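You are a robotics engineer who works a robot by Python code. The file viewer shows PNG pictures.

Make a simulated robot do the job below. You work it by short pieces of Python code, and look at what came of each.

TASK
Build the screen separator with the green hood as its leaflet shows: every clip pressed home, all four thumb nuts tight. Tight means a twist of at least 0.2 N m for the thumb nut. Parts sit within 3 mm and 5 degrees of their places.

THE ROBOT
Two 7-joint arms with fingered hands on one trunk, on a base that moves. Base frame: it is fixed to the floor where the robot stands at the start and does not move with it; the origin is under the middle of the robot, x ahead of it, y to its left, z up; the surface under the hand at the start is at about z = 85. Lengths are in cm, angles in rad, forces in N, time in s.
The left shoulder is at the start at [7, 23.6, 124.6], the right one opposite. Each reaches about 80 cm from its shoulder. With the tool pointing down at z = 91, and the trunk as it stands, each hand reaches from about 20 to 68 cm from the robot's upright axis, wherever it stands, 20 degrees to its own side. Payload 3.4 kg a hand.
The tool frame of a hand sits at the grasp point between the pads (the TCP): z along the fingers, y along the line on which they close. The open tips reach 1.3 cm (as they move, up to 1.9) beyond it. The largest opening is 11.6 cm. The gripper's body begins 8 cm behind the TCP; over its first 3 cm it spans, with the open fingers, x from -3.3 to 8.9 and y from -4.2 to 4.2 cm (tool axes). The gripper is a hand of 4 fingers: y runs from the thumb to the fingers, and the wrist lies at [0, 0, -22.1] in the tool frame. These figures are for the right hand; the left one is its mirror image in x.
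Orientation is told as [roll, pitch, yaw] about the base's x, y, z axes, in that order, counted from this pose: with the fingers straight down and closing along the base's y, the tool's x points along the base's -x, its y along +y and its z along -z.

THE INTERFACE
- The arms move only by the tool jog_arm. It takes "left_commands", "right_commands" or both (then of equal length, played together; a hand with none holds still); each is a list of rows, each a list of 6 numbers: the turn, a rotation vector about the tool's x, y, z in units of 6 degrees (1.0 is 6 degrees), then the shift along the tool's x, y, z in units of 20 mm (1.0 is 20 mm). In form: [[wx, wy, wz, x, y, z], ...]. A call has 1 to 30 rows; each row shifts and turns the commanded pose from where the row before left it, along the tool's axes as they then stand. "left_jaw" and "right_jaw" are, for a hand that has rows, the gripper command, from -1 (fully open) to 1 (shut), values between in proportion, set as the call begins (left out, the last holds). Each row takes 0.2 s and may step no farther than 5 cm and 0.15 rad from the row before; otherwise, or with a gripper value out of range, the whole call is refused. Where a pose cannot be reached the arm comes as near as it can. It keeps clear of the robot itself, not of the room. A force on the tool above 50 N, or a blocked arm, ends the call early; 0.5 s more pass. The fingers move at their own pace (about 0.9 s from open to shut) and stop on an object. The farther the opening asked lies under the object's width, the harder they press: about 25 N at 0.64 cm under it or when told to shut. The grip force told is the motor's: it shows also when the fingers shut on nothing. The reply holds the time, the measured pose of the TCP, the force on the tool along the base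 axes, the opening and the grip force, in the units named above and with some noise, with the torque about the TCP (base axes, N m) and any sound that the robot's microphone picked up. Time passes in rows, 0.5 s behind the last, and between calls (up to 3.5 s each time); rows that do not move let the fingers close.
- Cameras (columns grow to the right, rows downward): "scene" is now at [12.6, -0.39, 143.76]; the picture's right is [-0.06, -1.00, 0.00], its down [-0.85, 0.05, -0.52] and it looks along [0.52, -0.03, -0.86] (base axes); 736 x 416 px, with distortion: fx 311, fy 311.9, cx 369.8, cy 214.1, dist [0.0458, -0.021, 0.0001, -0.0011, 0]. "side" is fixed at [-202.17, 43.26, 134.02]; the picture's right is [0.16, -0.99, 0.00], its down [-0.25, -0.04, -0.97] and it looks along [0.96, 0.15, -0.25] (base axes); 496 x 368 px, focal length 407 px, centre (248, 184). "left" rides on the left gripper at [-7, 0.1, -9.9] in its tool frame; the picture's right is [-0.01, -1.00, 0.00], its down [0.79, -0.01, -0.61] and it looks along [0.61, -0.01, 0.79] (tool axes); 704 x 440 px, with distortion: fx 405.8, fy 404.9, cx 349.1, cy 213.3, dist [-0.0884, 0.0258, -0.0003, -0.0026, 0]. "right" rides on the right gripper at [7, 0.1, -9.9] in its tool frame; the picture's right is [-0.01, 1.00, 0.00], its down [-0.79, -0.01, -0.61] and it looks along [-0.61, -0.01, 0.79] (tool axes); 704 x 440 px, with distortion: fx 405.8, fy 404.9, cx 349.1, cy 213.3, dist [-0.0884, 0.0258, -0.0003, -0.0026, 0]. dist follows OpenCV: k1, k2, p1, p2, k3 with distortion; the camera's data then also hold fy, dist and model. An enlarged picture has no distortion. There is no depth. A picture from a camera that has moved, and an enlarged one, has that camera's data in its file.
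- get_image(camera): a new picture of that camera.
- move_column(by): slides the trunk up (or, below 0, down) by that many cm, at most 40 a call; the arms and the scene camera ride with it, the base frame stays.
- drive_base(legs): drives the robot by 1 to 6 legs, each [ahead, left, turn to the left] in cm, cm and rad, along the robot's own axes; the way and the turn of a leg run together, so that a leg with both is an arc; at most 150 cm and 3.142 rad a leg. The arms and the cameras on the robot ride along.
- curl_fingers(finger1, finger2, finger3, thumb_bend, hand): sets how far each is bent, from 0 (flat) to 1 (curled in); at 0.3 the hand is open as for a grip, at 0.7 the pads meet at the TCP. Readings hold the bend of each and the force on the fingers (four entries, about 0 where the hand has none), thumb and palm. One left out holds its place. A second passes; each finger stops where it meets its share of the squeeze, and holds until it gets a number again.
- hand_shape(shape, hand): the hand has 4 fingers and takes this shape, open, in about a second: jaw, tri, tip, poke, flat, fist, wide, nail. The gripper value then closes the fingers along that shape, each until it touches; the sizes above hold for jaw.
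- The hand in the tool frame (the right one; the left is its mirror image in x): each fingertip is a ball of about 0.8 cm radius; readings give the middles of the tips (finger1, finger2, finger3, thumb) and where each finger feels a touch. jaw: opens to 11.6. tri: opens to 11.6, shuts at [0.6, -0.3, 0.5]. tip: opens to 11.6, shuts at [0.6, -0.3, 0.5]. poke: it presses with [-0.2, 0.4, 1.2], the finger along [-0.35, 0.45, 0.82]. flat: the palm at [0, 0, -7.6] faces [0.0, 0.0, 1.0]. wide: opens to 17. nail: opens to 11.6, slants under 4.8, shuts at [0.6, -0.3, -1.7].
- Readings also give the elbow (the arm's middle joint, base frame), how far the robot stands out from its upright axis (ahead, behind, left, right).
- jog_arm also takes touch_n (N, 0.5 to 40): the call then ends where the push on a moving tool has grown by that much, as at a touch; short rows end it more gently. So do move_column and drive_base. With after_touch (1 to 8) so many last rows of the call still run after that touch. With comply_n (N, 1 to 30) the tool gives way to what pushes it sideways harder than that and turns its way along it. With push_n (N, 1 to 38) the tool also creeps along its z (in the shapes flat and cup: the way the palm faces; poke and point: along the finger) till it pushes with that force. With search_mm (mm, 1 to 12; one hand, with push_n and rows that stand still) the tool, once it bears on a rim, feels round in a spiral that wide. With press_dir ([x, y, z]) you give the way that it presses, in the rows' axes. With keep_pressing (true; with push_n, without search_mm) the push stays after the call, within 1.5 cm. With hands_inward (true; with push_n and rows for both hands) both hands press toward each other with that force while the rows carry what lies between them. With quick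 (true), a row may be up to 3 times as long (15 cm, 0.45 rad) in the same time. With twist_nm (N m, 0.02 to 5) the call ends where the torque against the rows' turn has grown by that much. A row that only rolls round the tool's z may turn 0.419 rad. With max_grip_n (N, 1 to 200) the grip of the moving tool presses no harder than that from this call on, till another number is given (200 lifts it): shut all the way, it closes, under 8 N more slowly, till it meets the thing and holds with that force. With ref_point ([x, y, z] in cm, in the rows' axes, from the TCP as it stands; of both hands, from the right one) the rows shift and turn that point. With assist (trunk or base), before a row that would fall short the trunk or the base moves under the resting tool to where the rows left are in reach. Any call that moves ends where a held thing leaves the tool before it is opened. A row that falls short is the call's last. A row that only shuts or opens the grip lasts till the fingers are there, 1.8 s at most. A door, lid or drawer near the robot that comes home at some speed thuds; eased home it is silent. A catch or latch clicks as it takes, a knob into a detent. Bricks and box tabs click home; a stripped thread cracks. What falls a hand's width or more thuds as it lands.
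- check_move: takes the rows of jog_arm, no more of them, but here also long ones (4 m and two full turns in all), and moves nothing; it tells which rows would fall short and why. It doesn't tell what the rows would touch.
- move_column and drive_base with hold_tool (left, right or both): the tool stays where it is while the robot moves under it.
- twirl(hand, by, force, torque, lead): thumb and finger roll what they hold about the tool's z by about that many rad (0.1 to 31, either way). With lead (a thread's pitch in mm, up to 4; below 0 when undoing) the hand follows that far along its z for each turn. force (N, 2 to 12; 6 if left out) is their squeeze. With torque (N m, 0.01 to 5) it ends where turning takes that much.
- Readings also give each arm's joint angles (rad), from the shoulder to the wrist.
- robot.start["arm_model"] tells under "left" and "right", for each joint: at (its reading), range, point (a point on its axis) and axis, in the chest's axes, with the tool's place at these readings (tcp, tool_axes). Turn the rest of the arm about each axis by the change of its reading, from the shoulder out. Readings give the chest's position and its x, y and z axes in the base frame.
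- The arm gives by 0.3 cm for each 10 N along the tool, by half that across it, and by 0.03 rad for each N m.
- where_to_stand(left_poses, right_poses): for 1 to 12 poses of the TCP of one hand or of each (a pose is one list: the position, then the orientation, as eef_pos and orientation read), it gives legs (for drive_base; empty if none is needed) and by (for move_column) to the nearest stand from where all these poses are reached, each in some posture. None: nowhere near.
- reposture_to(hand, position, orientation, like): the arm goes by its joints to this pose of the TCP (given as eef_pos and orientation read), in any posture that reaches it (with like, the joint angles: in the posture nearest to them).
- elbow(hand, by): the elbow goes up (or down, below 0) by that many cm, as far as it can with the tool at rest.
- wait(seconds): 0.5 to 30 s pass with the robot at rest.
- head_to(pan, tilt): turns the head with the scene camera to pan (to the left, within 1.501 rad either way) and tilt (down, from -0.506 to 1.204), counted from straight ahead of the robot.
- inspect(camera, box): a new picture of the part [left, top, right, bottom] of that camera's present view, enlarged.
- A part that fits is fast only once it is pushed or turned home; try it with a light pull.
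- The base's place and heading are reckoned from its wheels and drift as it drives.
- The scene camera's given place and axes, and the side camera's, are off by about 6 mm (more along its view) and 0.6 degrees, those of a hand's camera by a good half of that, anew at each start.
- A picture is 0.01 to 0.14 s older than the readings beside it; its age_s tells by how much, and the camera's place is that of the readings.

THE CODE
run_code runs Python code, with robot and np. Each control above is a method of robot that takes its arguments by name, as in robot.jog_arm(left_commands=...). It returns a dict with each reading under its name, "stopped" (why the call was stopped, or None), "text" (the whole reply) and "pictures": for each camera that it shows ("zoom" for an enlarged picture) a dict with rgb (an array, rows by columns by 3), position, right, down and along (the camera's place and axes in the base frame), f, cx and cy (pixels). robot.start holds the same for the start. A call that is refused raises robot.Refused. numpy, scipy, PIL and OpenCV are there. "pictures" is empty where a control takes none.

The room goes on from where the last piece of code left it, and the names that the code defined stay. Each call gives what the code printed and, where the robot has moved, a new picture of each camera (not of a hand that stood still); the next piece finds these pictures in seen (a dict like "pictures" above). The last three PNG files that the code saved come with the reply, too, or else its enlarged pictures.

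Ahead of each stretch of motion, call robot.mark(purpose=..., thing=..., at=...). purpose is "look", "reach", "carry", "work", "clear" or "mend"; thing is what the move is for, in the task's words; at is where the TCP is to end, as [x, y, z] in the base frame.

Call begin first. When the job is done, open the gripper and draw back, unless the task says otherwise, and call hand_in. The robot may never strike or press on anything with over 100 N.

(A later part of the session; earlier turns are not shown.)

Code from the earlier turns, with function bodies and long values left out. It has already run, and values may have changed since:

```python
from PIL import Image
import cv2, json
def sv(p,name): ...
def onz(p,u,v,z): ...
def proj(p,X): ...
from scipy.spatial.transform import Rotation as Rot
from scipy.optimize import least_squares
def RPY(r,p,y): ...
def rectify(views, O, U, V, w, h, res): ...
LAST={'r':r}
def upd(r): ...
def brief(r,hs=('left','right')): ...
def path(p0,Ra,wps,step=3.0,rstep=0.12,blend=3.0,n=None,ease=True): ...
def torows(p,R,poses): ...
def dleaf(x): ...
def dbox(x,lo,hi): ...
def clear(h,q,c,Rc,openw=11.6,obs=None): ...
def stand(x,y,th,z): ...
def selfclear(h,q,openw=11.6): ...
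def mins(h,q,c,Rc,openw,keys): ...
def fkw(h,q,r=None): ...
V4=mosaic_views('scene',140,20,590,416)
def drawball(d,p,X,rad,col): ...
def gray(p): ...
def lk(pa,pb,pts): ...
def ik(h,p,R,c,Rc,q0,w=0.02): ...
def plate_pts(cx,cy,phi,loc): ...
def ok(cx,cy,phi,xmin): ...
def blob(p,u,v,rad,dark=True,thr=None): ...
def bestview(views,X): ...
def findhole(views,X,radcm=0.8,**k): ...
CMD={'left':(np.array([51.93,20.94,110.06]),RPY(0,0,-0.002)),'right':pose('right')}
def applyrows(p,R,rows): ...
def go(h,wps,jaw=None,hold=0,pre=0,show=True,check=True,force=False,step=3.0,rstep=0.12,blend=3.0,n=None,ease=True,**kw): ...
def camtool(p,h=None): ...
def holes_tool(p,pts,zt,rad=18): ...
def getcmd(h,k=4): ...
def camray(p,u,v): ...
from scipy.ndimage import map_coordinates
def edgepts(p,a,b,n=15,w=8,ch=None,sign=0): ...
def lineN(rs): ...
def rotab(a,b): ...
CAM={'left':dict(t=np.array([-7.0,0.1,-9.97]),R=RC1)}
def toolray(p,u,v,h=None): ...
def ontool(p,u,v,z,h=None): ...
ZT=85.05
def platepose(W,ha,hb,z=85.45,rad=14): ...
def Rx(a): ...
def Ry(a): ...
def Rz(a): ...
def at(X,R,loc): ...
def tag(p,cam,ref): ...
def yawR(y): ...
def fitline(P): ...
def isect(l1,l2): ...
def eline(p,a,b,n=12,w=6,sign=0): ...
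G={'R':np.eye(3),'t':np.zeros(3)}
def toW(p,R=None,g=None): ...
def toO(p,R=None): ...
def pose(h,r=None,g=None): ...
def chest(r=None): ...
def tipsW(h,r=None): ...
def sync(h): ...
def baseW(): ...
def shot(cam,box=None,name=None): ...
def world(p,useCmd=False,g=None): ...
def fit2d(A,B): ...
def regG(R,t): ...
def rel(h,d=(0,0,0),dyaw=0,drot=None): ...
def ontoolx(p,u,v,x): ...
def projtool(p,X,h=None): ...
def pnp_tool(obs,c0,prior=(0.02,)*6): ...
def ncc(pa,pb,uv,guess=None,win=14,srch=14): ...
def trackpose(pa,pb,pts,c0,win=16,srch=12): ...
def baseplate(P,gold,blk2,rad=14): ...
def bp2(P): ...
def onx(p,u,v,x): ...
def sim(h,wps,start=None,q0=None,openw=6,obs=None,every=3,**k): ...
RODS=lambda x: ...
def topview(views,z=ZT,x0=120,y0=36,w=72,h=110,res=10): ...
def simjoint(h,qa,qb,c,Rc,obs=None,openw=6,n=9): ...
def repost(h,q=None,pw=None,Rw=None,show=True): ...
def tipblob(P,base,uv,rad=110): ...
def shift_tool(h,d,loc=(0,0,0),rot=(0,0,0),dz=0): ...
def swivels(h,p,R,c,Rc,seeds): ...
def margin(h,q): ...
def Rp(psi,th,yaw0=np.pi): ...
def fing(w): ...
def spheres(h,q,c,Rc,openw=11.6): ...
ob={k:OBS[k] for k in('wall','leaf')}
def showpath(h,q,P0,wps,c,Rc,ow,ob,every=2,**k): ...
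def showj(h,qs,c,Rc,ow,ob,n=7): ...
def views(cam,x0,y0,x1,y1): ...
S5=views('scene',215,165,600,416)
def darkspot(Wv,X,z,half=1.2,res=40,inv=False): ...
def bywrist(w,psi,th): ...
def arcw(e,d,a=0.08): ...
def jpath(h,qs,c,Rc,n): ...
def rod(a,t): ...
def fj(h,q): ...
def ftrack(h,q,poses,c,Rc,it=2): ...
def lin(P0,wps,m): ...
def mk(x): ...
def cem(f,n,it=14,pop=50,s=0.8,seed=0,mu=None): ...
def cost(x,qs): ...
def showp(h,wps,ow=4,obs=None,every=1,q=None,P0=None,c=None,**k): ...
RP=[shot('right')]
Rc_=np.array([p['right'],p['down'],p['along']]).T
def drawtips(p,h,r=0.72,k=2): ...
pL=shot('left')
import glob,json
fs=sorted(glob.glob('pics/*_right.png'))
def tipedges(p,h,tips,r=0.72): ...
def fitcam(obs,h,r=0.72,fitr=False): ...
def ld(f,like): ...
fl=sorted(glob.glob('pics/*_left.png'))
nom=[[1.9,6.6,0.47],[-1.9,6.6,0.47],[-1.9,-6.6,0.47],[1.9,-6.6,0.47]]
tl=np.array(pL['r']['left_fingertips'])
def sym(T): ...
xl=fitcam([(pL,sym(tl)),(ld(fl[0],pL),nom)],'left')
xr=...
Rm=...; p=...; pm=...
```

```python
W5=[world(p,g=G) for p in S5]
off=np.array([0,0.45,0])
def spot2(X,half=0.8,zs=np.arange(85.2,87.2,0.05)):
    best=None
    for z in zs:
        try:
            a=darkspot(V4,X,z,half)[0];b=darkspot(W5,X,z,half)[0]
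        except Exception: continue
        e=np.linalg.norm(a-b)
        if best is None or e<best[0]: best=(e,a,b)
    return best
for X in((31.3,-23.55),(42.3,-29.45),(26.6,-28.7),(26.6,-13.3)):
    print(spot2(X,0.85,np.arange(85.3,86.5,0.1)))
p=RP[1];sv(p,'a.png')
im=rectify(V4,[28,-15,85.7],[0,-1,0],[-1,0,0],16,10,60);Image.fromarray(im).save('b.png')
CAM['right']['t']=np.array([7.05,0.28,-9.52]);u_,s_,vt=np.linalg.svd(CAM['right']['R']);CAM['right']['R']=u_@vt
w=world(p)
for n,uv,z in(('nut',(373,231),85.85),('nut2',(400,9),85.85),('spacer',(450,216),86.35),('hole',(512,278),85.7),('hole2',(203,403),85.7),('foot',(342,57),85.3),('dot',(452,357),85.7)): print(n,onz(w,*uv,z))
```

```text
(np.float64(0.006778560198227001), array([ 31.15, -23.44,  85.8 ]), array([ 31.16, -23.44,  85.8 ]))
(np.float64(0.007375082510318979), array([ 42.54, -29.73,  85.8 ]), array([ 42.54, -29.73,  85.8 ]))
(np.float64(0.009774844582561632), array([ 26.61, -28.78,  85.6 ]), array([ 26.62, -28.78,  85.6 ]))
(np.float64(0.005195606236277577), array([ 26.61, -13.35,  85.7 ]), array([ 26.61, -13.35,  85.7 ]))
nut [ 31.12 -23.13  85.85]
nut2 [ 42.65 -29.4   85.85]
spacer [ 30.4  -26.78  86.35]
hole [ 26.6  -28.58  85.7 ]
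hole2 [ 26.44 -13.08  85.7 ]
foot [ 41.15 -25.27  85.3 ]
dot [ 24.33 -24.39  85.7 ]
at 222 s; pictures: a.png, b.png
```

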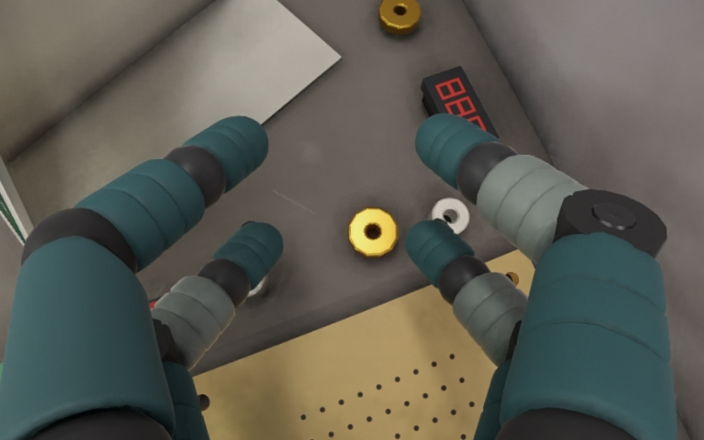

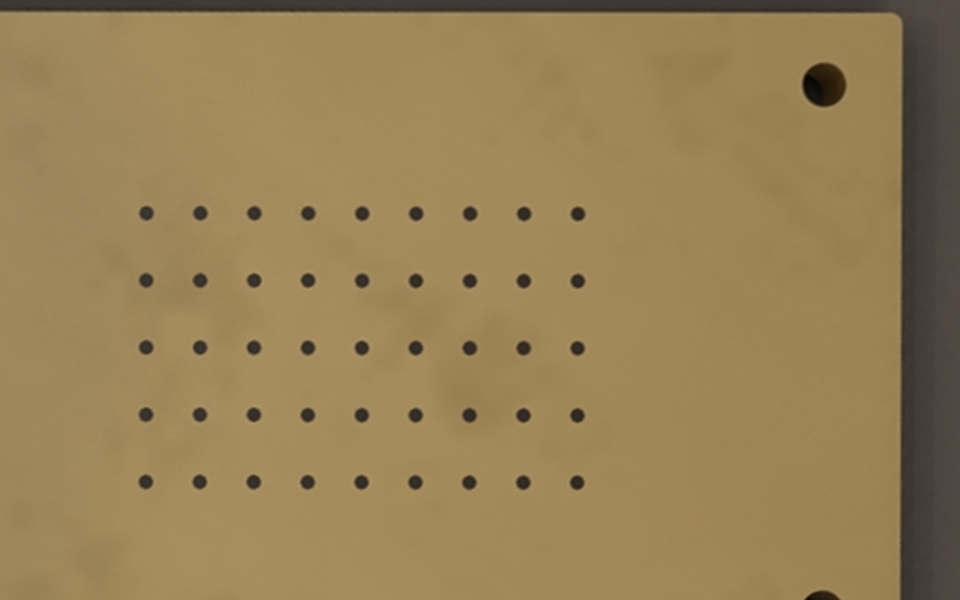

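```python
CAM['right']['t']=np.array([6.95,0.28,-9.40])
JAR=np.array([50.5,-28.65,87.5]);Rf=Rp(-0.42,1.2);Pf=at(JAR,Rf,[-1.9,0,0.45])
Ppre=(Pf[0]+np.array([-4.6,2.05,1.3]),Rf)
W=[(np.array([38.5,-23.9,92.0]),Rp(-0.42,1.15)),Ppre]
showp('right',W+[Pf],step=2,every=2)
robot.mark(purpose='reach',thing='filter jar',at=[float(x) for x in Pf[0]])
r=go('right',W,step=1.8,rstep=0.08)
RP.append(shot('right'))
```

```text
0 [ 31.9 -21.6  93.6] [-0.35  0.27 -0.38  2.22 -0.45 -1.03  2.27] el [-14. -22. 103.] self 4.7 wall:5.1elb leaf:4.6knu table:5.2tip hood:7.6knu
2 [ 35.4 -22.8  92.8] [-0.28  0.22 -0.37  2.06 -0.58 -0.88  2.37] el [-12. -21. 102.] self 6.3 wall:6.0elb leaf:3.0knu table:4.3tip hood:8.6knu
4 [ 38.8 -24.   92. ] [-0.2   0.17 -0.35  1.9  -0.7  -0.75  2.47] el [-10. -20. 102.] self 7.5 wall:5.2knu leaf:4.1knu table:3.5tip hood:7.9wri
6 [ 42.2 -25.3  91.4] [-0.09  0.14 -0.33  1.74 -0.75 -0.68  2.52] el [ -7. -20. 102.] self 7.5 wall:4.0knu leaf:3.5cam table:2.9tip hood:7.5wri
8 [ 45.6 -26.6  90.8] [ 0.02  0.11 -0.32  1.58 -0.76 -0.62  2.55] el [ -3. -20. 102.] self 7.0 wall:2.8knu leaf:3.9fla table:2.2tip hood:7.8wri
10 [ 48.9 -28.   89.9] [ 0.15  0.09 -0.3   1.4  -0.79 -0.55  2.59] el [ -0. -20. 102.] self 6.2 wall:1.4knu leaf:3.1wri table:1.4tip hood:8.4wri
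12 [ 50.7 -28.8  89.4] [ 0.22  0.08 -0.29  1.29 -0.81 -0.51  2.62] el [  2. -21. 103.] self 5.8 wall:0.6knu leaf:2.4wri table:0.9tip hood:8.9wri
t 225.1 stopped: None | base [-7.39, 7.34, -0.24] chest z 128.95
  right pos [45.97, -26.79, 90.73] ori [-0.002, 1.194, 2.709] F [0.6, -0.1, -0.3] M [-0.02, -0.01, -0.01] open 3.9 grip 0.0
    q [0.024, 0.115, -0.314, 1.585, -0.763, -0.614, 2.55] elbow [-3.44, -19.85, 101.86] ff [0.0, 0.1, 0.1, 0.0, 0.1, 0.0]
  >> right joints allow a turn about the tool's z of: [0.873, -6.283]
  >> stops so far: 3
    cmd [ 46.15 -26.71  90.73] meas-cmd [-0.03 -0.06 -0.  ] [ 0.18  0.3  -0.16]
at 225 s; pictures: scene, right, side
```

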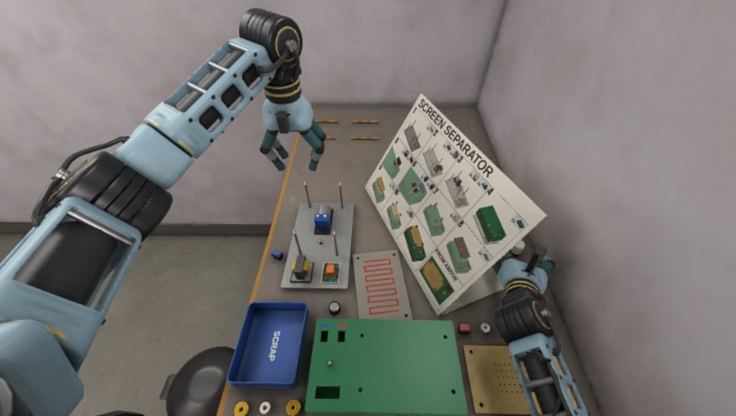

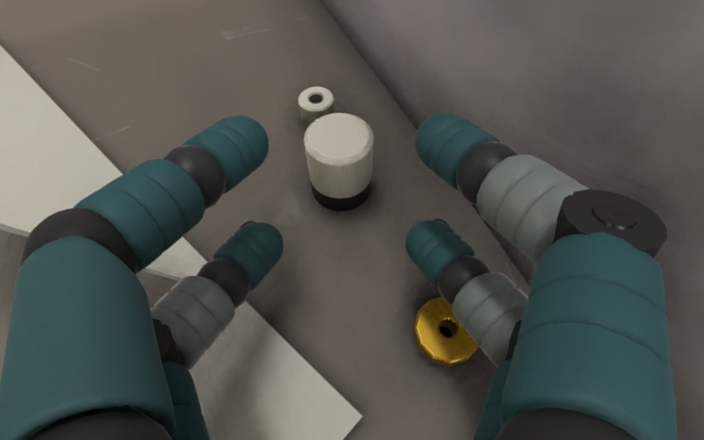

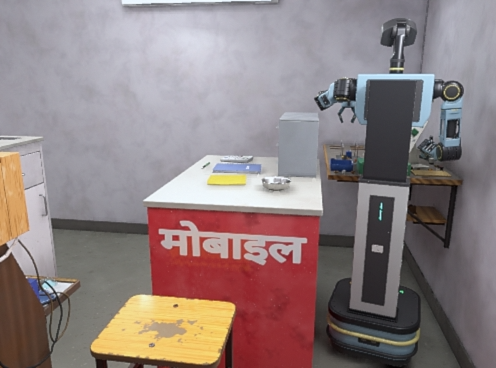

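```python
p=shot('right',[250,70,470,215],'a.png');w=world(p,useCmd=True)
def circ(w,C,r,n=60): return proj(w,[np.array(C)+r*np.array([np.cos(t),np.sin(t),0]) for t in np.linspace(0,2*np.pi,n)])
def over(p,ptsl,name='a.png',k=1):
    im=np.asarray(p['rgb']).copy()
    if k!=1: im=cv2.resize(im,None,fx=k,fy=k,interpolation=cv2.INTER_CUBIC)
    for j,pts in enumerate(ptsl):
        for u,v in np.atleast_2d(pts): cv2.circle(im,(int(round((u+.5)*k-.5)),int(round((v+.5)*k-.5))),1,[(255,0,0),(0,255,0),(0,200,255),(255,255,0)][j%4],-1)
    Image.fromarray(im).save(name)
W0=world(RP[-1],useCmd=True)
print('jar top',onz(W0,339,137,88.42),'spacer',onz(W0,316,98,86.35),'nut',onz(W0,448,326,85.8),'wall',onz(W0,325,5,ZT),onz(W0,410,122,ZT),onz(W0,515,268,ZT))
over(p,[circ(w,[50.5,-28.65,88.42],1.35),circ(w,[50.5,-28.65,ZT],1.35)],'b.png',1.5)
```

```text
jar top [ 50.6  -28.49  88.42] spacer [ 55.24 -29.17  86.35] nut [ 42.66 -29.35  85.8 ] wall [ 64.85 -33.53  85.05] [ 52.87 -33.43  85.05] [ 43.7  -33.47  85.05]
at 225 s; pictures: a.png, b.png
```

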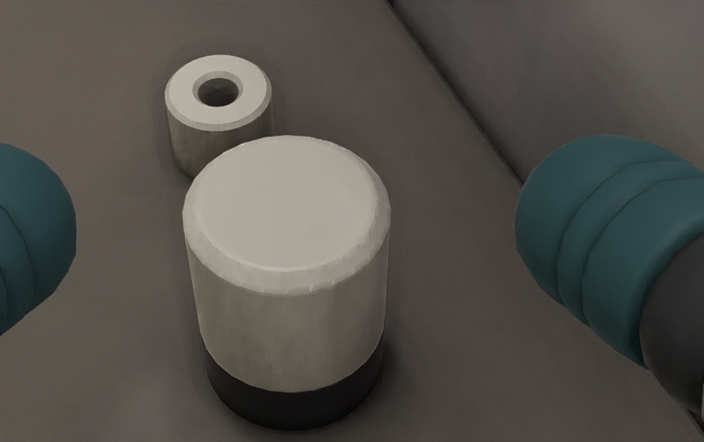

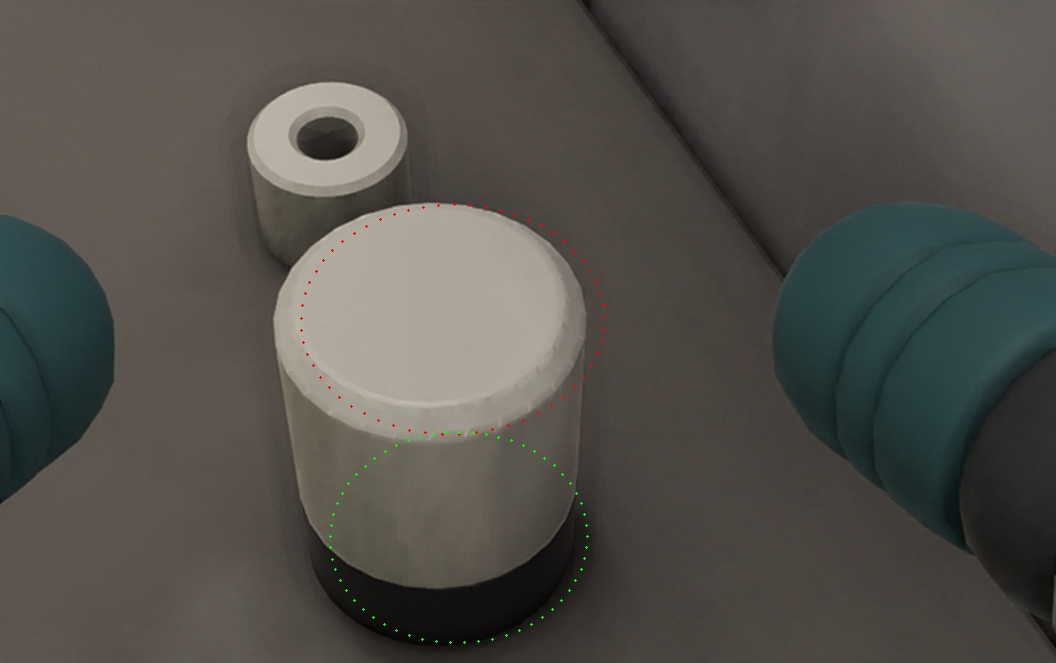

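```python
WALL=-33.45
SP4=np.array([55.24,-29.17])
JAR=np.array([50.57,-28.47,87.4]);Pf=at(JAR,Rf,[-1.88,0.02,0.5])
showp('right',[Pf],step=2,every=5,ow=3.9)
r=go('right',[Pf],step=0.8,touch_n=4)
p=shot('right');w=world(p,useCmd=True);over(p,[circ(w,[50.57,-28.47,88.4],1.4),proj(w,tipsW('right'))],'a.png',1.5)
```

```text
0 [ 46.8 -27.   90.5] [ 0.06  0.1  -0.31  1.52 -0.78 -0.59  2.56] el [ -2. -20. 102.] self 6.7 wall:2.2knu leaf:3.7fla table:2.0tip hood:7.9wri
4 [ 50.8 -28.5  89.3] [ 0.22  0.07 -0.29  1.29 -0.82 -0.51  2.62] el [  2. -20. 103.] self 5.8 wall:0.7knu leaf:2.2wri table:0.8tip hood:8.7wri
t 227.9 stopped: None | base [-7.39, 7.34, -0.24] chest z 128.96
  right pos [50.55, -28.69, 89.24] ori [-0.002, 1.194, 2.709] F [0.4, 0.7, -0.5] M [0.03, 0.02, -0.03] open 3.9 grip 0.0
    q [0.199, 0.082, -0.297, 1.325, -0.799, -0.529, 2.611] elbow [1.66, -20.31, 102.92] ff [0.1, 0.1, 0.0, 0.0, 0.0, 0.1]
  >> right joints allow a turn about the tool's z of: [0.698, -6.283]
  >> stops so far: 3
    cmd [ 50.77 -28.54  89.33] meas-cmd [-0.07 -0.1  -0.09] [ 0.18  0.3  -0.16]
at 228 s; pictures: scene, right, side, a.png
```

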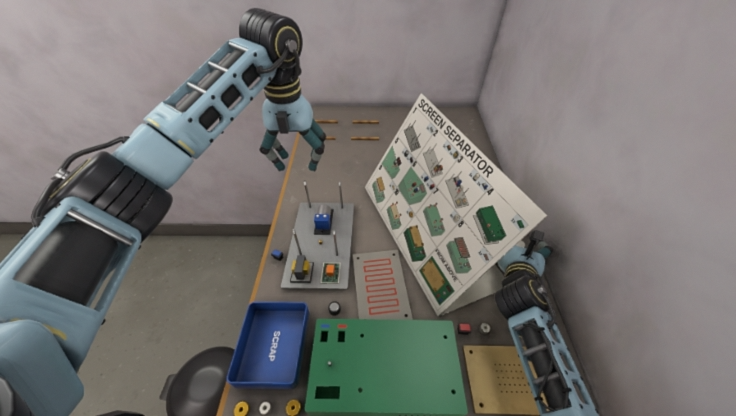

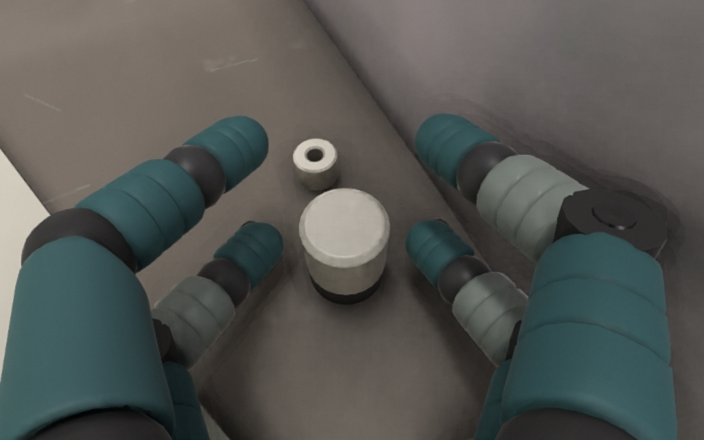

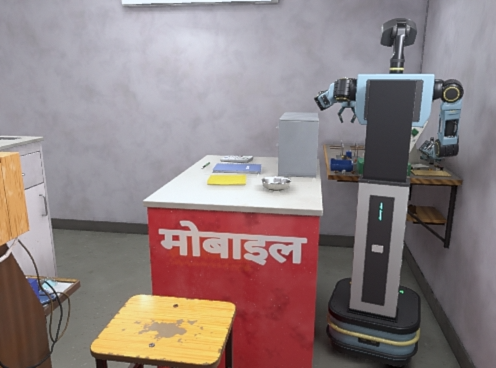

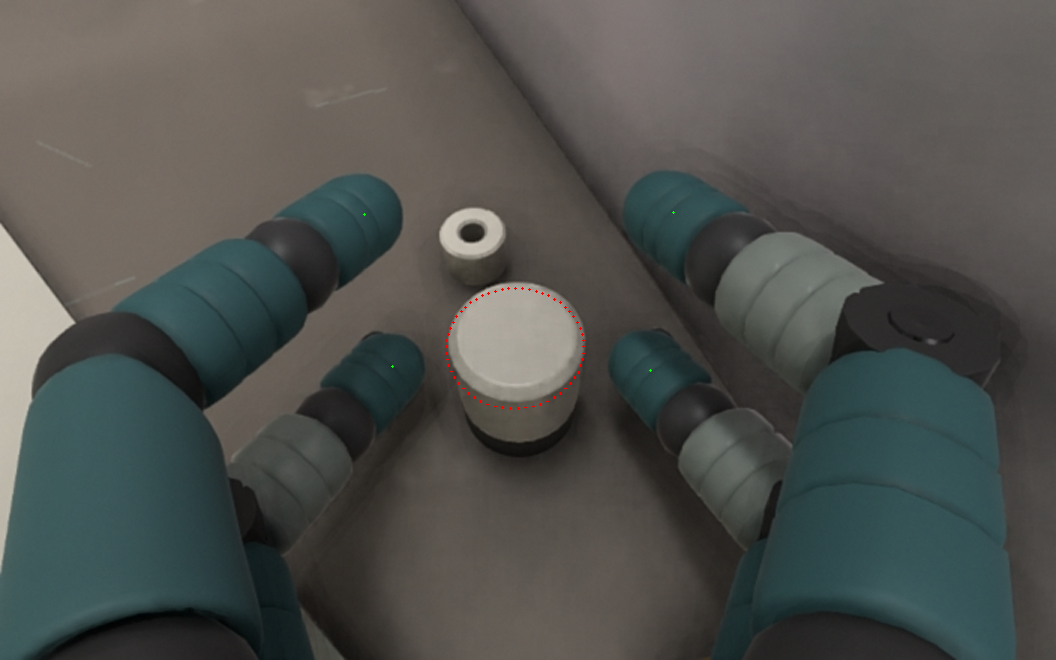

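```python
RP.append(p)
r=upd(robot.curl_fingers(finger2=0.75,finger3=0.75,hand='right'));brief(r,('right',));print(r['right_fingertips'],r['right_bend'])
p=shot('right');sv(p,'a.png')
```

```text
t 228.8 stopped: None | base [-7.39, 7.34, -0.24] chest z 128.95
  right pos [50.57, -28.74, 89.25] ori [-0.002, 1.194, 2.709] F [0.5, 0.2, 0.1] M [0.03, -0.01, -0.04] open 4.09 grip 7.8
    q [0.201, 0.084, -0.297, 1.325, -0.796, -0.529, 2.609] elbow [1.21, -20.56, 102.63] ff [0.0, 7.7, 7.8, 0.0, 0.0, 0.0]
  >> left_mean force: [-0.03, -0.09, -0.09]
  >> right_mean force: [-0.08, -0.07, 0.03]
  >> right_touch: [-, [-1.83, 1.39, 0.51], [-1.87, -1.39, 0.4], -]
  >> stops so far: 3
[[1.95, 2.82, 0.48], [-1.93, 1.98, 0.53], [-1.87, -1.97, 0.4], [1.92, -2.81, 0.53]] [0.56, 0.62, 0.62, 0.57]
at 229 s; pictures: scene, side, a.png
```

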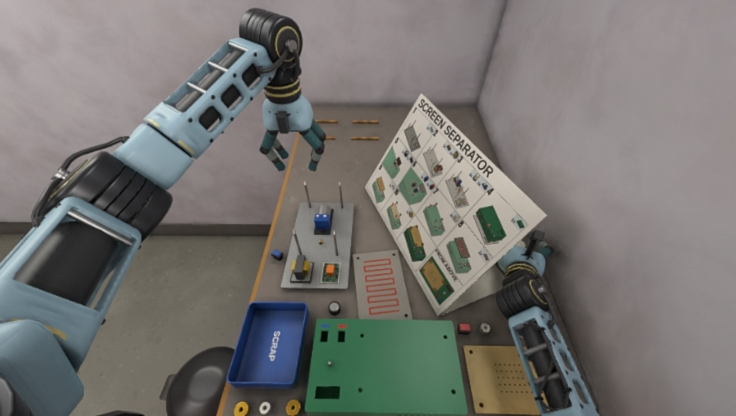

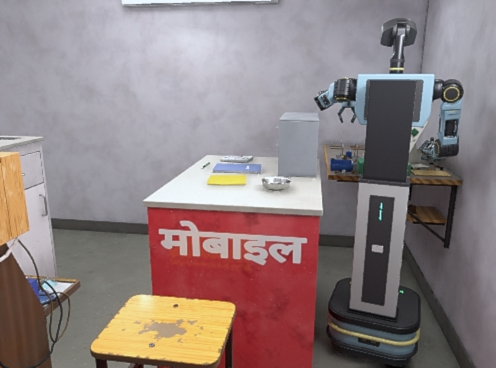

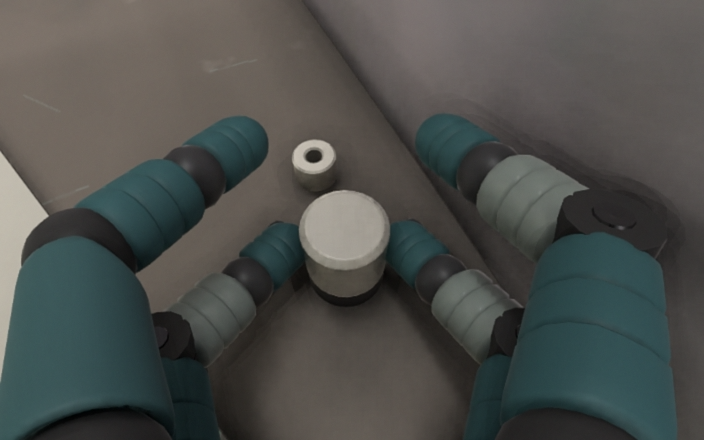

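```python
p_,R_=CMD['right'];JLOC=R_.T@(np.array([50.62,-28.5,ZT])-p_);print(JLOC)   # jar's foot centre in the right tool frame
def jarR(X,psi): return at(X,Rp(psi,1.2),JLOC)
obL={'leaf':dleaf,'hood':ob['hood']}
for X,psi in(((26.5,-2.5),0.6),((27,2),0.8)):
    print(X)
    W=[jarR([47,-26.8,87],-0.42),jarR([33,-21.5,89.5],-0.38),jarR([29,-14,93],0.1),jarR([X[0],X[1],93.2],psi),jarR([X[0],X[1],91.4],psi)]
    showp('right',W,step=3,every=2)
    for yaw in(-0.5,):
        Pl=at([X[0],X[1],93.65],yawR(yaw),[1.9,0,0.45])
        showp('left',[(Pl[0]+[0,0,7],Pl[1]),Pl],obs=obL,step=4,every=3)
```

```text
[-4.05  0.03  1.41]
(26.5, -2.5)
0 [ 49.5 -27.9  90. ] [ 0.16  0.09 -0.31  1.39 -0.79 -0.55  2.59] el [  0. -20. 102.] self 6.1 wall:1.3knu leaf:2.7wri table:1.5tip hood:8.4wri
2 [ 44.4 -25.8  91.8] [-0.03  0.13 -0.33  1.67 -0.75 -0.65  2.53] el [ -5. -20. 102.] self 7.4 wall:3.4knu leaf:3.4cam table:3.2tip hood:7.8wri
4 [ 38.9 -23.7  92.7] [-0.23  0.17 -0.35  1.9  -0.79 -0.68  2.53] el [-10. -20. 102.] self 7.6 wall:5.3knu leaf:3.5knu table:4.2tip hood:7.3wri
6 [ 33.9 -21.5  93.8] [-0.41  0.21 -0.37  2.08 -0.84 -0.68  2.54] el [-15. -20. 103.] self 6.0 wall:7.1elb leaf:3.5knu table:5.3tip hood:7.2knu
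8 [ 31.3 -18.1  95.4] [-0.51  0.38 -0.41  2.22 -0.71 -0.61  2.47] el [-18. -24. 105.] self 5.1 wall:3.3elb leaf:3.4tip table:6.8tip hood:5.4knu
10 [ 29.5 -14.2  96.9] [-0.52  0.59 -0.45  2.32 -0.54 -0.54  2.4 ] el [-19. -29. 107.] self 4.8 wall:-1.8elb leaf:5.9tip table:8.4tip hood:4.8j2
12 [28.1 -9.1 97.4] [-0.43  0.74 -0.58  2.35 -0.41 -0.47  2.33] el [-17. -32. 109.] self 4.5 wall:-5.5elb leaf:6.4tip table:8.8tip hood:3.6tip
14 [27.  -4.  97.1] [-0.24  0.83 -0.77  2.32 -0.25 -0.41  2.23] el [-13. -35. 109.] self 4.9 wall:-8.0elb leaf:8.3tip table:8.6tip hood:3.4tip
16 [26.6 -2.4 95.7] [-0.17  0.82 -0.85  2.26 -0.22 -0.35  2.19] el [-12. -35. 109.] self 5.9 wall:-8.0elb leaf:8.7tip table:7.1tip hood:1.9tip
0 [ 54.2  20.4 108.8] [ 1.19  0.61 -0.86  1.26 -2.04  1.92 -0.89] el [ 30.  37. 122.] self 20.2 leaf:23.2tip hood:27.0tip
3 [ 45.8  12.7 106.3] [ 1.05  0.58 -0.89  1.63 -2.01  1.94 -0.69] el [ 29.  36. 119.] self 19.0 leaf:18.6tip hood:18.9tip
6 [ 37.4   5.  103.8] [ 0.98  0.44 -0.99  1.81 -2.05  1.95 -0.54] el [ 29.  33. 116.] self 16.6 leaf:14.0tip hood:12.3tip
9 [ 29.3  -2.4 101. ] [ 0.95  0.22 -1.15  1.83 -2.13  1.93 -0.44] el [ 28.  27. 114.] self 13.4 leaf:10.1tip hood:8.8tip
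12 [28.2 -3.4 94.1] [ 0.86  0.21 -1.27  1.75 -2.24  1.78 -0.48] el [ 26.  27. 112.] self 11.9 leaf:7.3tip hood:1.8tip
(27, 2)
0 [ 49.5 -27.9  90. ] [ 0.16  0.09 -0.31  1.39 -0.79 -0.55  2.59] el [  1. -20. 102.] self 6.1 wall:1.3knu leaf:2.7wri table:1.5tip hood:8.4wri
2 [ 44.5 -25.8  91.8] [-0.03  0.13 -0.33  1.67 -0.75 -0.64  2.53] el [ -5. -20. 102.] self 7.3 wall:3.3knu leaf:3.4cam table:3.2tip hood:7.9wri
4 [ 39.1 -23.8  92.7] [-0.22  0.17 -0.35  1.89 -0.79 -0.68  2.53] el [-10. -20. 102.] self 7.6 wall:5.3knu leaf:3.7knu table:4.2tip hood:7.3wri
6 [ 34.1 -21.6  93.7] [-0.41  0.21 -0.37  2.07 -0.84 -0.68  2.54] el [-15. -20. 103.] self 6.0 wall:7.2elb leaf:3.3knu table:5.2tip hood:7.3knu
8 [ 31.5 -18.3  95.3] [-0.5   0.36 -0.4   2.21 -0.73 -0.62  2.47] el [-18. -23. 105.] self 5.1 wall:3.7elb leaf:3.4tip table:6.7tip hood:5.5knu
10 [ 29.6 -14.6  96.8] [-0.52  0.57 -0.45  2.32 -0.56 -0.55  2.41] el [-19. -28. 107.] self 4.9 wall:-1.4elb leaf:5.6tip table:8.3tip hood:4.9j2
12 [28.6 -9.7 97.3] [-0.42  0.72 -0.57  2.34 -0.41 -0.48  2.34] el [-17. -32. 108.] self 4.8 wall:-5.2elb leaf:5.8tip table:8.8tip hood:3.6tip
14 [27.9 -4.4 97.4] [-0.21  0.82 -0.77  2.31 -0.23 -0.43  2.23] el [-12. -35. 109.] self 5.3 wall:-7.9elb leaf:7.5tip table:8.9tip hood:3.7tip
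16 [27.3  0.6 97.1] [ 0.08  0.85 -1.03  2.25 -0.02 -0.37  2.1 ] el [ -8. -36. 109.] self 6.5 wall:-9.4elb leaf:9.7knu table:8.6tip hood:3.4tip
18 [27.1  2.1 95.7] [ 0.16  0.82 -1.12  2.18  0.04 -0.31  2.05] el [ -6. -36. 109.] self 7.2 wall:-9.2elb leaf:9.7knu table:7.1tip hood:1.9tip
0 [ 54.2  20.6 108.8] [ 1.19  0.62 -0.86  1.27 -2.04  1.92 -0.89] el [ 30.  37. 122.] self 20.2 leaf:23.4tip hood:27.0tip
3 [ 45.9  14.2 106.2] [ 1.04  0.63 -0.87  1.65 -1.99  1.94 -0.71] el [ 29.  38. 119.] self 19.5 leaf:19.8tip hood:18.9tip
6 [ 37.5   7.8 103.7] [ 0.95  0.53 -0.96  1.88 -2.02  1.95 -0.57] el [ 28.  35. 116.] self 17.5 leaf:16.2tip hood:12.2tip
9 [ 29.6   1.8 100.8] [ 0.9   0.36 -1.12  1.96 -2.11  1.93 -0.46] el [ 28.  31. 113.] self 14.6 leaf:12.7tip hood:8.5tip
12 [28.7  1.1 94.1] [ 0.82  0.37 -1.23  1.89 -2.24  1.79 -0.51] el [ 26.  31. 111.] self 13.5 leaf:9.5tip hood:1.8tip
at 229 s; pictures: none, as the robot has not moved
```

```python
cA,RcA=chest();qn=np.array(LAST['r']['right_joint angles']);qL=np.array(LAST['r']['left_joint angles'])
for X in((27,-5,91),(28.5,-5,91),(25.5,-14.5,85.65),(25.5,-18,85.65)):
  for psi in(-0.6,-0.4,-0.2,0,0.2):
    if X[2]>90: W=[jarR([47,-26.8,87],-0.42),jarR([33,-21.5,89.5],-0.42),jarR([29.5,-14,92.5],(psi-0.42)/2),jarR([X[0],X[1],93],psi),jarR(X,psi)]
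    else: W=[jarR([47,-26.8,87],-0.42),jarR([33,-21.5,88.5],-0.42),jarR([X[0],X[1],87.5],psi),jarR(X,psi)]
    ps=path(*CMD['right'],W,step=3);o=ftrack('right',qn,ps,cA,RcA,it=3)
    print(X,psi,'el y min',round(min(x[1][1] for x in o),1),'j2 min',round(min(x[0][1] for x in o),2),'j6',round(min(abs(x[0][5]) for x in o),2),'q',o[-1][0],'wr',np.round(o[-1][2]),'self',round(min(selfclear('right',x[0],4) for x in o[::2]+o[-1:]),1))
```

```text
(27, -5, 91) -0.6 el y min -20.5 j2 min -0.19 j6 0.55 q [-0.57 -0.18 -0.81  1.89 -1.66 -1.08  2.92] wr [ 10.   7. 103.] self -0.2
(27, -5, 91) -0.4 el y min -20.5 j2 min -0.05 j6 0.55 q [-0.62 -0.05 -0.79  2.02 -1.53 -0.89  2.81] wr [  8.   3. 103.] self 0.7
(27, -5, 91) -0.2 el y min -20.5 j2 min 0.08 j6 0.55 q [-0.64  0.09 -0.74  2.13 -1.33 -0.72  2.66] wr [  7.  -1. 103.] self 2.0
(27, -5, 91) 0 el y min -20.5 j2 min 0.09 j6 0.55 q [-0.61  0.25 -0.68  2.21 -1.04 -0.59  2.48] wr [  7.  -5. 103.] self 2.2
(27, -5, 91) 0.2 el y min -25.3 j2 min 0.09 j6 0.51 q [-0.52  0.46 -0.67  2.26 -0.72 -0.51  2.35] wr [  7.  -9. 103.] self 2.6
(28.5, -5, 91) -0.6 el y min -20.5 j2 min -0.22 j6 0.55 q [-0.53 -0.21 -0.79  1.86 -1.64 -1.07  2.9 ] wr [ 12.   7. 103.] self 0.1
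(28.5, -5, 91) -0.4 el y min -20.5 j2 min -0.08 j6 0.55 q [-0.57 -0.08 -0.77  1.99 -1.5  -0.89  2.78] wr [ 10.   3. 103.] self 0.9
(28.5, -5, 91) -0.2 el y min -20.5 j2 min 0.06 j6 0.55 q [-0.59  0.06 -0.73  2.1  -1.28 -0.72  2.62] wr [  8.  -1. 103.] self 2.4
(28.5, -5, 91) 0 el y min -20.5 j2 min 0.09 j6 0.55 q [-0.55  0.23 -0.69  2.18 -0.98 -0.61  2.45] wr [  8.  -5. 103.] self 2.4
(28.5, -5, 91) 0.2 el y min -25.4 j2 min 0.09 j6 0.53 q [-0.46  0.45 -0.68  2.23 -0.67 -0.53  2.33] wr [  8.  -9. 103.] self 2.7
(25.5, -14.5, 85.65) -0.6 el y min -20.5 j2 min -0.04 j6 0.55 q [-0.65 -0.03 -0.55  1.95 -1.57 -0.85  3.04] wr [ 9. -3. 98.] self 1.1
(25.5, -14.5, 85.65) -0.4 el y min -20.5 j2 min 0.09 j6 0.55 q [-0.69  0.1  -0.5   2.04 -1.45 -0.66  2.97] wr [ 7. -6. 98.] self 3.2
(25.5, -14.5, 85.65) -0.2 el y min -20.5 j2 min 0.09 j6 0.46 q [-0.72  0.21 -0.43  2.1  -1.29 -0.46  2.86] wr [  5. -10.  98.] self 5.3
(25.5, -14.5, 85.65) 0 el y min -23.2 j2 min 0.09 j6 0.3 q [-0.72  0.37 -0.37  2.13 -1.04 -0.3   2.7 ] wr [  5. -14.  98.] self 6.1
(25.5, -14.5, 85.65) 0.2 el y min -29.0 j2 min 0.09 j6 0.18 q [-0.66  0.58 -0.37  2.13 -0.79 -0.18  2.61] wr [  5. -19.  98.] self 6.1
(25.5, -18, 85.65) -0.6 el y min -20.5 j2 min 0.0 j6 0.55 q [-0.66  0.01 -0.46  2.   -1.49 -0.79  3.01] wr [ 9. -6. 98.] self 1.6
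(25.5, -18, 85.65) -0.4 el y min -20.5 j2 min 0.09 j6 0.55 q [-0.71  0.14 -0.41  2.08 -1.36 -0.6   2.93] wr [  7. -10.  98.] self 4.2
(25.5, -18, 85.65) -0.2 el y min -20.5 j2 min 0.09 j6 0.4 q [-0.74  0.26 -0.33  2.12 -1.18 -0.4   2.83] wr [  5. -14.  98.] self 6.0
(25.5, -18, 85.65) 0 el y min -25.1 j2 min 0.09 j6 0.25 q [-0.73  0.43 -0.28  2.14 -0.94 -0.25  2.7 ] wr [  5. -18.  98.] self 6.1
(25.5, -18, 85.65) 0.2 el y min -30.5 j2 min 0.09 j6 0.11 q [-0.69  0.64 -0.27  2.12 -0.73 -0.11  2.63] wr [  5. -22.  98.] self 6.1
at 229 s; pictures: none, as the robot has not moved
```

```python
XR=np.array([28.2,-4.0,91.0])
W=[jarR([47,-26.8,86.8],-0.42),jarR([33,-21.5,89.3],-0.42),jarR([29.3,-14,92.2],-0.2),jarR([28.3,-6,92.5],0.02),jarR(XR+[0,0,0.7],0.05)]
showp('right',W,step=3,every=1)
robot.mark(purpose='carry',thing='filter jar',at=[float(x) for x in jarR(XR,0.05)[0]])
r=go('right',W,step=3,blend=2.5)
```

```text
0 [ 49.5 -27.9  90. ] [ 0.16  0.09 -0.3   1.39 -0.79 -0.55  2.59] el [  1. -20. 102.] self 6.1 wall:1.3knu leaf:2.7wri table:1.4tip hood:8.4wri
1 [ 47.1 -26.9  90.9] [ 0.07  0.11 -0.32  1.53 -0.77 -0.6   2.56] el [ -2. -20. 102.] self 6.7 wall:2.3knu leaf:3.4fla table:2.4tip hood:8.0wri
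2 [ 44.5 -25.8  91.6] [-0.02  0.12 -0.33  1.66 -0.77 -0.64  2.54] el [ -5. -20. 102.] self 7.2 wall:3.3knu leaf:3.5cam table:3.0tip hood:7.6wri
3 [ 41.9 -24.9  92. ] [-0.12  0.13 -0.34  1.77 -0.79 -0.67  2.54] el [ -7. -20. 102.] self 7.4 wall:4.3knu leaf:3.2cam table:3.5tip hood:7.2wri
4 [ 39.3 -23.9  92.5] [-0.21  0.14 -0.35  1.87 -0.82 -0.69  2.55] el [-10. -19. 102.] self 7.4 wall:5.3knu leaf:3.9knu table:4.0tip hood:6.9wri
5 [ 36.7 -22.9  93. ] [-0.31  0.15 -0.36  1.96 -0.87 -0.7   2.56] el [-12. -19. 102.] self 6.9 wall:6.3knu leaf:2.6knu table:4.4tip hood:6.7wri
6 [ 34.3 -21.7  93.5] [-0.4   0.16 -0.37  2.05 -0.91 -0.7   2.57] el [-15. -19. 103.] self 5.8 wall:7.5knu leaf:3.0knu table:5.0tip hood:6.6wri
7 [ 32.5 -19.9  94.2] [-0.47  0.18 -0.4   2.12 -0.93 -0.7   2.56] el [-17. -19. 104.] self 5.1 wall:8.4elb leaf:3.4j2 table:5.7tip hood:5.8knu
8 [ 31.2 -17.6  95.1] [-0.52  0.21 -0.45  2.18 -0.93 -0.69  2.54] el [-18. -19. 104.] self 4.1 wall:8.0elb leaf:3.1tip table:6.6tip hood:4.5knu
9 [ 30.1 -15.1  95.9] [-0.56  0.24 -0.49  2.23 -0.92 -0.68  2.5 ] el [-19. -19. 105.] self 3.2 wall:7.5elb leaf:4.0tip table:7.4tip hood:4.0knu
10 [ 29.4 -12.5  96.5] [-0.58  0.26 -0.54  2.26 -0.92 -0.66  2.47] el [-20. -20. 105.] self 2.7 wall:7.1elb leaf:5.8tip table:7.9tip hood:3.3tip
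11 [28.9 -9.7 96.6] [-0.57  0.28 -0.6   2.27 -0.91 -0.65  2.44] el [-20. -20. 105.] self 2.5 wall:6.8elb leaf:6.1tip table:8.1tip hood:2.9tip
12 [28.6 -6.9 96.6] [-0.56  0.28 -0.65  2.25 -0.9  -0.63  2.41] el [-19. -20. 105.] self 2.6 wall:6.8elb leaf:6.9tip table:8.0tip hood:2.8tip
13 [28.4 -4.9 96.4] [-0.54  0.28 -0.69  2.24 -0.9  -0.62  2.39] el [-19. -20. 105.] self 2.8 wall:6.9elb leaf:7.5tip table:7.8tip hood:2.6tip
14 [28.4 -4.  96. ] [-0.54  0.26 -0.71  2.21 -0.92 -0.61  2.39] el [-19. -20. 105.] self 3.0 wall:7.3elb leaf:7.7tip table:7.4tip hood:2.2tip
t 232.3 stopped: None | base [-7.39, 7.34, -0.24] chest z 128.97
  right pos [28.38, -3.98, 96.09] ori [0.01, 1.199, -3.091] F [1.2, -0.4, 0.2] M [0.0, 0.0, 0.0] open 4.09 grip 7.7
    q [-0.55, 0.271, -0.712, 2.225, -0.927, -0.616, 2.395] elbow [-19.47, -19.43, 105.05] ff [0.0, 7.7, 7.7, 0.0, 0.1, 0.0]
  >> right_touch: [-, [-1.82, 1.37, 0.55], [-1.88, -1.34, 0.42], -]
  >> right joints allow a turn about the tool's z of: [1.396, -6.283]
  >> stops so far: 3
    cmd [28.36 -3.97 95.98] meas-cmd [-0.01 -0.14  0.11] [-0.21  0.05 -0.05]
at 232 s; pictures: scene, right, side
```

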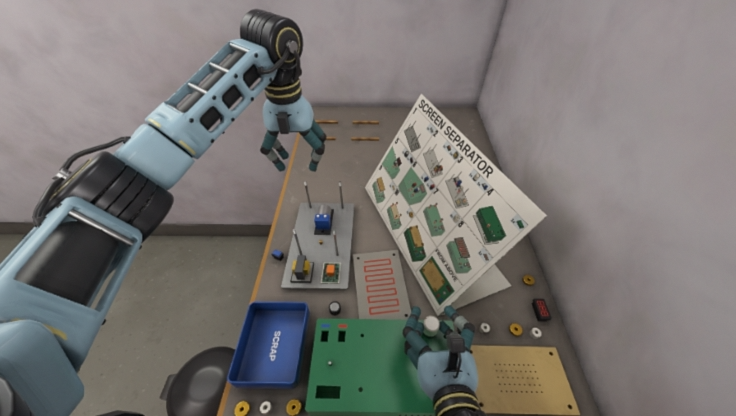

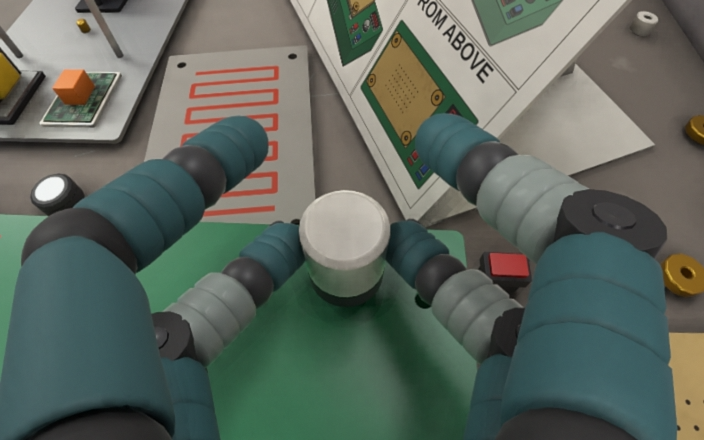

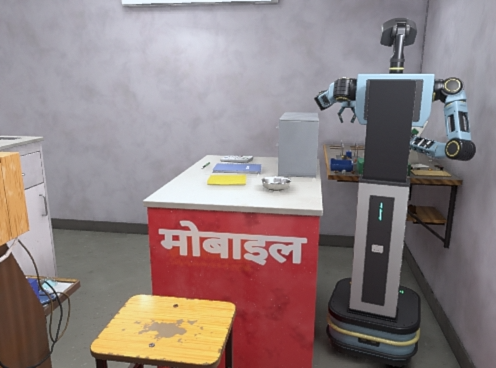

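```python
r=go('right',[rel('right',(0,0,-1.2))],step=0.2,ease=False,touch_n=2.0)
print(pose('right')[0]+pose('right')[1]@JLOC,CMD['right'][0]+CMD['right'][1]@JLOC)
```

```text
t 234.1 stopped: stopped in row 7 (right hand): the force on the tool changed by as much as was asked; the commanded pose now lies on the row's line, as far along as the tool got | base [-7.39, 7.34, -0.24] chest z 128.97
  right pos [28.39, -3.85, 95.32] ori [0.009, 1.196, -3.088] F [0.3, -0.2, 0.0] M [0.01, 0.01, -0.02] open 4.09 grip 8.0
    q [-0.555, 0.257, -0.707, 2.197, -0.951, -0.593, 2.41] elbow [-19.24, -18.81, 104.99] ff [0.1, 7.9, 7.8, 0.0, 0.1, 0.0]
  >> right_touch: [-, [-1.82, 1.42, 0.46], [-1.89, -1.21, 0.38], -]
  >> right joints allow a turn about the tool's z of: [1.396, -6.283]
  >> stops so far: 3
  >> stopped in row 7 (right hand): the force on the tool changed by as much as was asked; the commanded pose now lies on the row's line, as far along as the tool got
[28.18 -4.02 91.04] [28.15 -4.02 91.09]
at 234 s; pictures: scene, right, side
```

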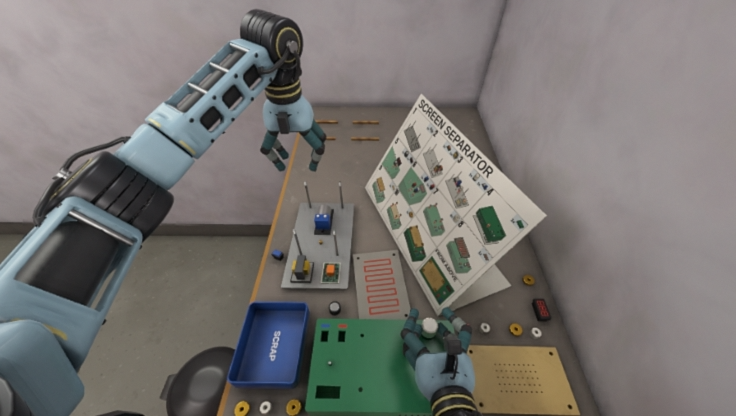

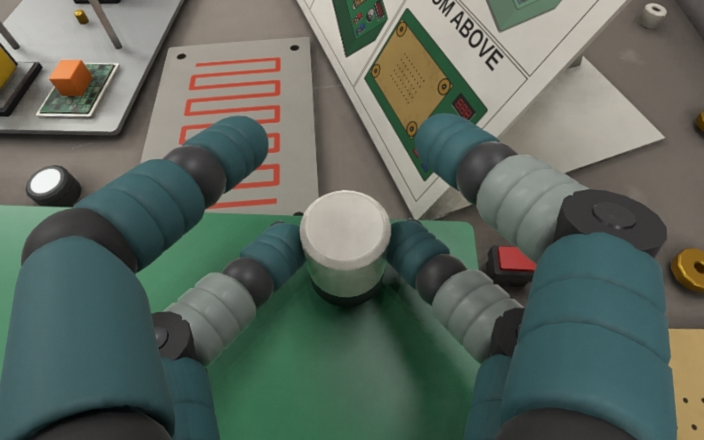

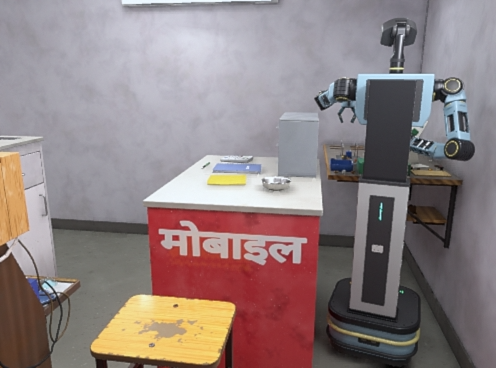

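```python
def go2(wl,wr,jl=None,jr=None,prel=0,prer=0,kl={},kr={},show=True,force=False,**kw):
    rows={}
    for h,w,pre,k in(('left',wl,prel,kl),('right',wr,prer,kr)):
        p,R=CMD[h];rows[h]=[[0.]*6]*pre+torows(p,R,path(p,R,w,**k))
    n=max(len(v) for v in rows.values());assert n<=30,n
    for h in rows: rows[h]=rows[h]+[[0.]*6]*(n-len(rows[h]))
    t=robot.check_move(left_commands=rows['left'],right_commands=rows['right'])['text']
    if 'every row' not in t or 'short' in t:
        print(t)
        if not force: raise RuntimeError('reach')
    a={}
    if jl is not None: a['left_jaw']=float(jl)
    if jr is not None: a['right_jaw']=float(jr)
    r=upd(robot.jog_arm(left_commands=rows['left'],right_commands=rows['right'],**a,**kw))
    if show: brief(r)
    for h in rows:
        if r['stopped']: sync(h)
        else:
            CMD[h]=applyrows(*CMD[h],rows[h])
            if show: print('   ',h,'cmd',CMD[h][0],'meas-cmd',pose(h)[0]-CMD[h][0])
    return r
p_,R_=CMD['right']
WR=[(p_+[-3.6,-0.2,0.4],R_),(np.array([25,-12,96]),Rp(-0.1,1.15)),(np.array([28,-22.5,94.5]),Rp(-0.25,0.85))]
showp('right',WR,step=2.5,every=2,ow=5.5)
JX=np.array([28.2,-4.0,91.05])
PLg=at(JX+[0,0,2.65],yawR(0),[1.9,0,0.45]);PLp=(PLg[0]+[0,0,3.6],PLg[1])
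WL=[(PLg[0]+[3,3,8],PLg[1]),PLp]
showp('left',WL,obs=obL,step=3,every=2,ow=5.5)
```

```text
0 [27.  -4.1 95.5] [-0.59  0.27 -0.7   2.22 -0.97 -0.58  2.44] el [-20. -20. 106.] self 3.1 wall:7.3elb leaf:8.4tip table:7.0tip hood:1.8tip
2 [24.9 -6.6 95.8] [-0.7   0.32 -0.65  2.3  -1.02 -0.58  2.49] el [-23. -21. 107.] self 2.3 wall:6.4elb leaf:9.8tip table:7.3tip hood:2.1tip
4 [ 25.1 -11.1  95.9] [-0.7   0.37 -0.56  2.35 -0.9  -0.65  2.47] el [-23. -22. 108.] self 1.9 wall:5.0elb leaf:9.8tip table:7.4tip hood:2.2tip
6 [ 26.  -15.6  95.5] [-0.63  0.44 -0.47  2.4  -0.63 -0.8   2.38] el [-21. -24. 107.] self 1.6 wall:2.5elb leaf:7.7tip table:7.0tip hood:4.1j2
8 [ 27.3 -20.1  94.8] [-0.51  0.5  -0.37  2.4  -0.34 -0.98  2.3 ] el [-18. -27. 106.] self 4.0 wall:0.0elb leaf:7.1tip table:6.4tip hood:7.1knu
10 [ 28.  -22.5  94.5] [-0.44  0.53 -0.31  2.38 -0.2  -1.07  2.26] el [-17. -28. 106.] self 5.6 wall:-1.2elb leaf:7.9j2 table:6.2tip hood:9.0knu
0 [ 54.7  20.7 108.9] [ 1.2   0.6  -0.86  1.23 -2.05  1.91 -0.89] el [ 30.  37. 122.] self 20.1 leaf:22.8tip hood:27.5tip
2 [ 50.7  16.8 107.7] [ 1.12  0.6  -0.86  1.43 -2.03  1.93 -0.71] el [ 30.  37. 120.] self 19.6 leaf:20.3tip hood:23.7tip
4 [ 46.8  12.8 106.4] [ 1.06  0.56 -0.87  1.57 -2.03  1.95 -0.55] el [ 29.  36. 119.] self 18.8 leaf:17.8tip hood:20.0tip
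6 [ 42.9   8.8 105.2] [ 1.01  0.49 -0.91  1.68 -2.05  1.96 -0.4 ] el [ 29.  34. 117.] self 17.7 leaf:15.4tip hood:16.5tip
8 [ 38.9   4.9 104. ] [ 0.98  0.41 -0.96  1.74 -2.08  1.96 -0.27] el [ 29.  32. 116.] self 16.2 leaf:12.9tip hood:13.3tip
10 [ 35.    0.9 102.7] [ 0.95  0.3  -1.02  1.76 -2.13  1.96 -0.15] el [ 28.  29. 115.] self 14.6 leaf:10.4tip hood:10.8tip
12 [ 31.6  -2.5 100. ] [ 0.91  0.21 -1.1   1.74 -2.19  1.92 -0.07] el [ 27.  26. 113.] self 12.8 leaf:7.5tip hood:7.8tip
14 [30.1 -4.  97.8] [ 0.88  0.17 -1.16  1.71 -2.24  1.88 -0.04] el [ 27.  25. 112.] self 11.8 leaf:6.0tip hood:5.5tip
at 234 s; pictures: none, as the robot has not moved
```

```python
WR=[(p_+[-3.4,-0.2,0.4],R_),(np.array([25.6,-12,96]),Rp(-0.25,1.2)),(np.array([30,-21,94.5]),Rp(-0.42,1.12))]
q=showp('right',WR,step=2.5,every=1,ow=5.5)
```

```text
0 [27.1 -4.1 95.5] [-0.59  0.27 -0.7   2.22 -0.97 -0.58  2.43] el [-20. -20. 105.] self 3.1 wall:7.3elb leaf:8.3tip table:7.0tip hood:1.8tip
1 [25.8 -5.  95.7] [-0.66  0.28 -0.68  2.25 -1.04 -0.57  2.48] el [-22. -19. 106.] self 2.6 wall:7.6elb leaf:9.3tip table:7.2tip hood:2.0tip
2 [25.2 -6.5 95.8] [-0.71  0.26 -0.65  2.27 -1.11 -0.57  2.53] el [-23. -19. 107.] self 2.3 wall:8.1elb leaf:9.7tip table:7.3tip hood:2.1tip
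3 [25.3 -8.6 95.9] [-0.73  0.23 -0.61  2.28 -1.16 -0.6   2.58] el [-23. -18. 107.] self 2.1 wall:9.0elb leaf:9.7tip table:7.4tip hood:2.2tip
4 [ 25.6 -10.8  95.9] [-0.73  0.2  -0.58  2.28 -1.17 -0.63  2.6 ] el [-23. -17. 107.] self 2.1 wall:9.7elb leaf:9.4tip table:7.4tip hood:2.2tip
5 [ 26.2 -12.9  95.8] [-0.72  0.18 -0.54  2.27 -1.14 -0.66  2.6 ] el [-23. -17. 107.] self 2.2 wall:10.0elb leaf:7.9tip table:7.2tip hood:2.6tip
6 [ 27.  -14.9  95.5] [-0.68  0.17 -0.5   2.27 -1.07 -0.69  2.57] el [-22. -17. 106.] self 2.6 wall:10.0elb leaf:6.5tip table:7.0tip hood:3.4j2
7 [ 28.  -16.9  95.2] [-0.64  0.17 -0.46  2.26 -0.99 -0.72  2.53] el [-21. -17. 106.] self 2.8 wall:9.6elb leaf:5.4tip table:6.7tip hood:4.0knu
8 [ 28.9 -18.8  94.9] [-0.59  0.17 -0.42  2.24 -0.91 -0.75  2.5 ] el [-20. -18. 105.] self 3.1 wall:9.3elb leaf:5.0tip table:6.3tip hood:5.1knu
9 [ 29.7 -20.3  94.6] [-0.55  0.17 -0.39  2.22 -0.86 -0.77  2.48] el [-19. -18. 104.] self 3.4 wall:8.5j2 leaf:5.2tip table:6.1tip hood:6.2knu
10 [ 30.  -21.   94.5] [-0.53  0.17 -0.38  2.22 -0.83 -0.79  2.47] el [-18. -18. 104.] self 3.7 wall:7.8j2 leaf:5.4j2 table:6.0tip hood:6.7knu
at 234 s; pictures: none, as the robot has not moved
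```

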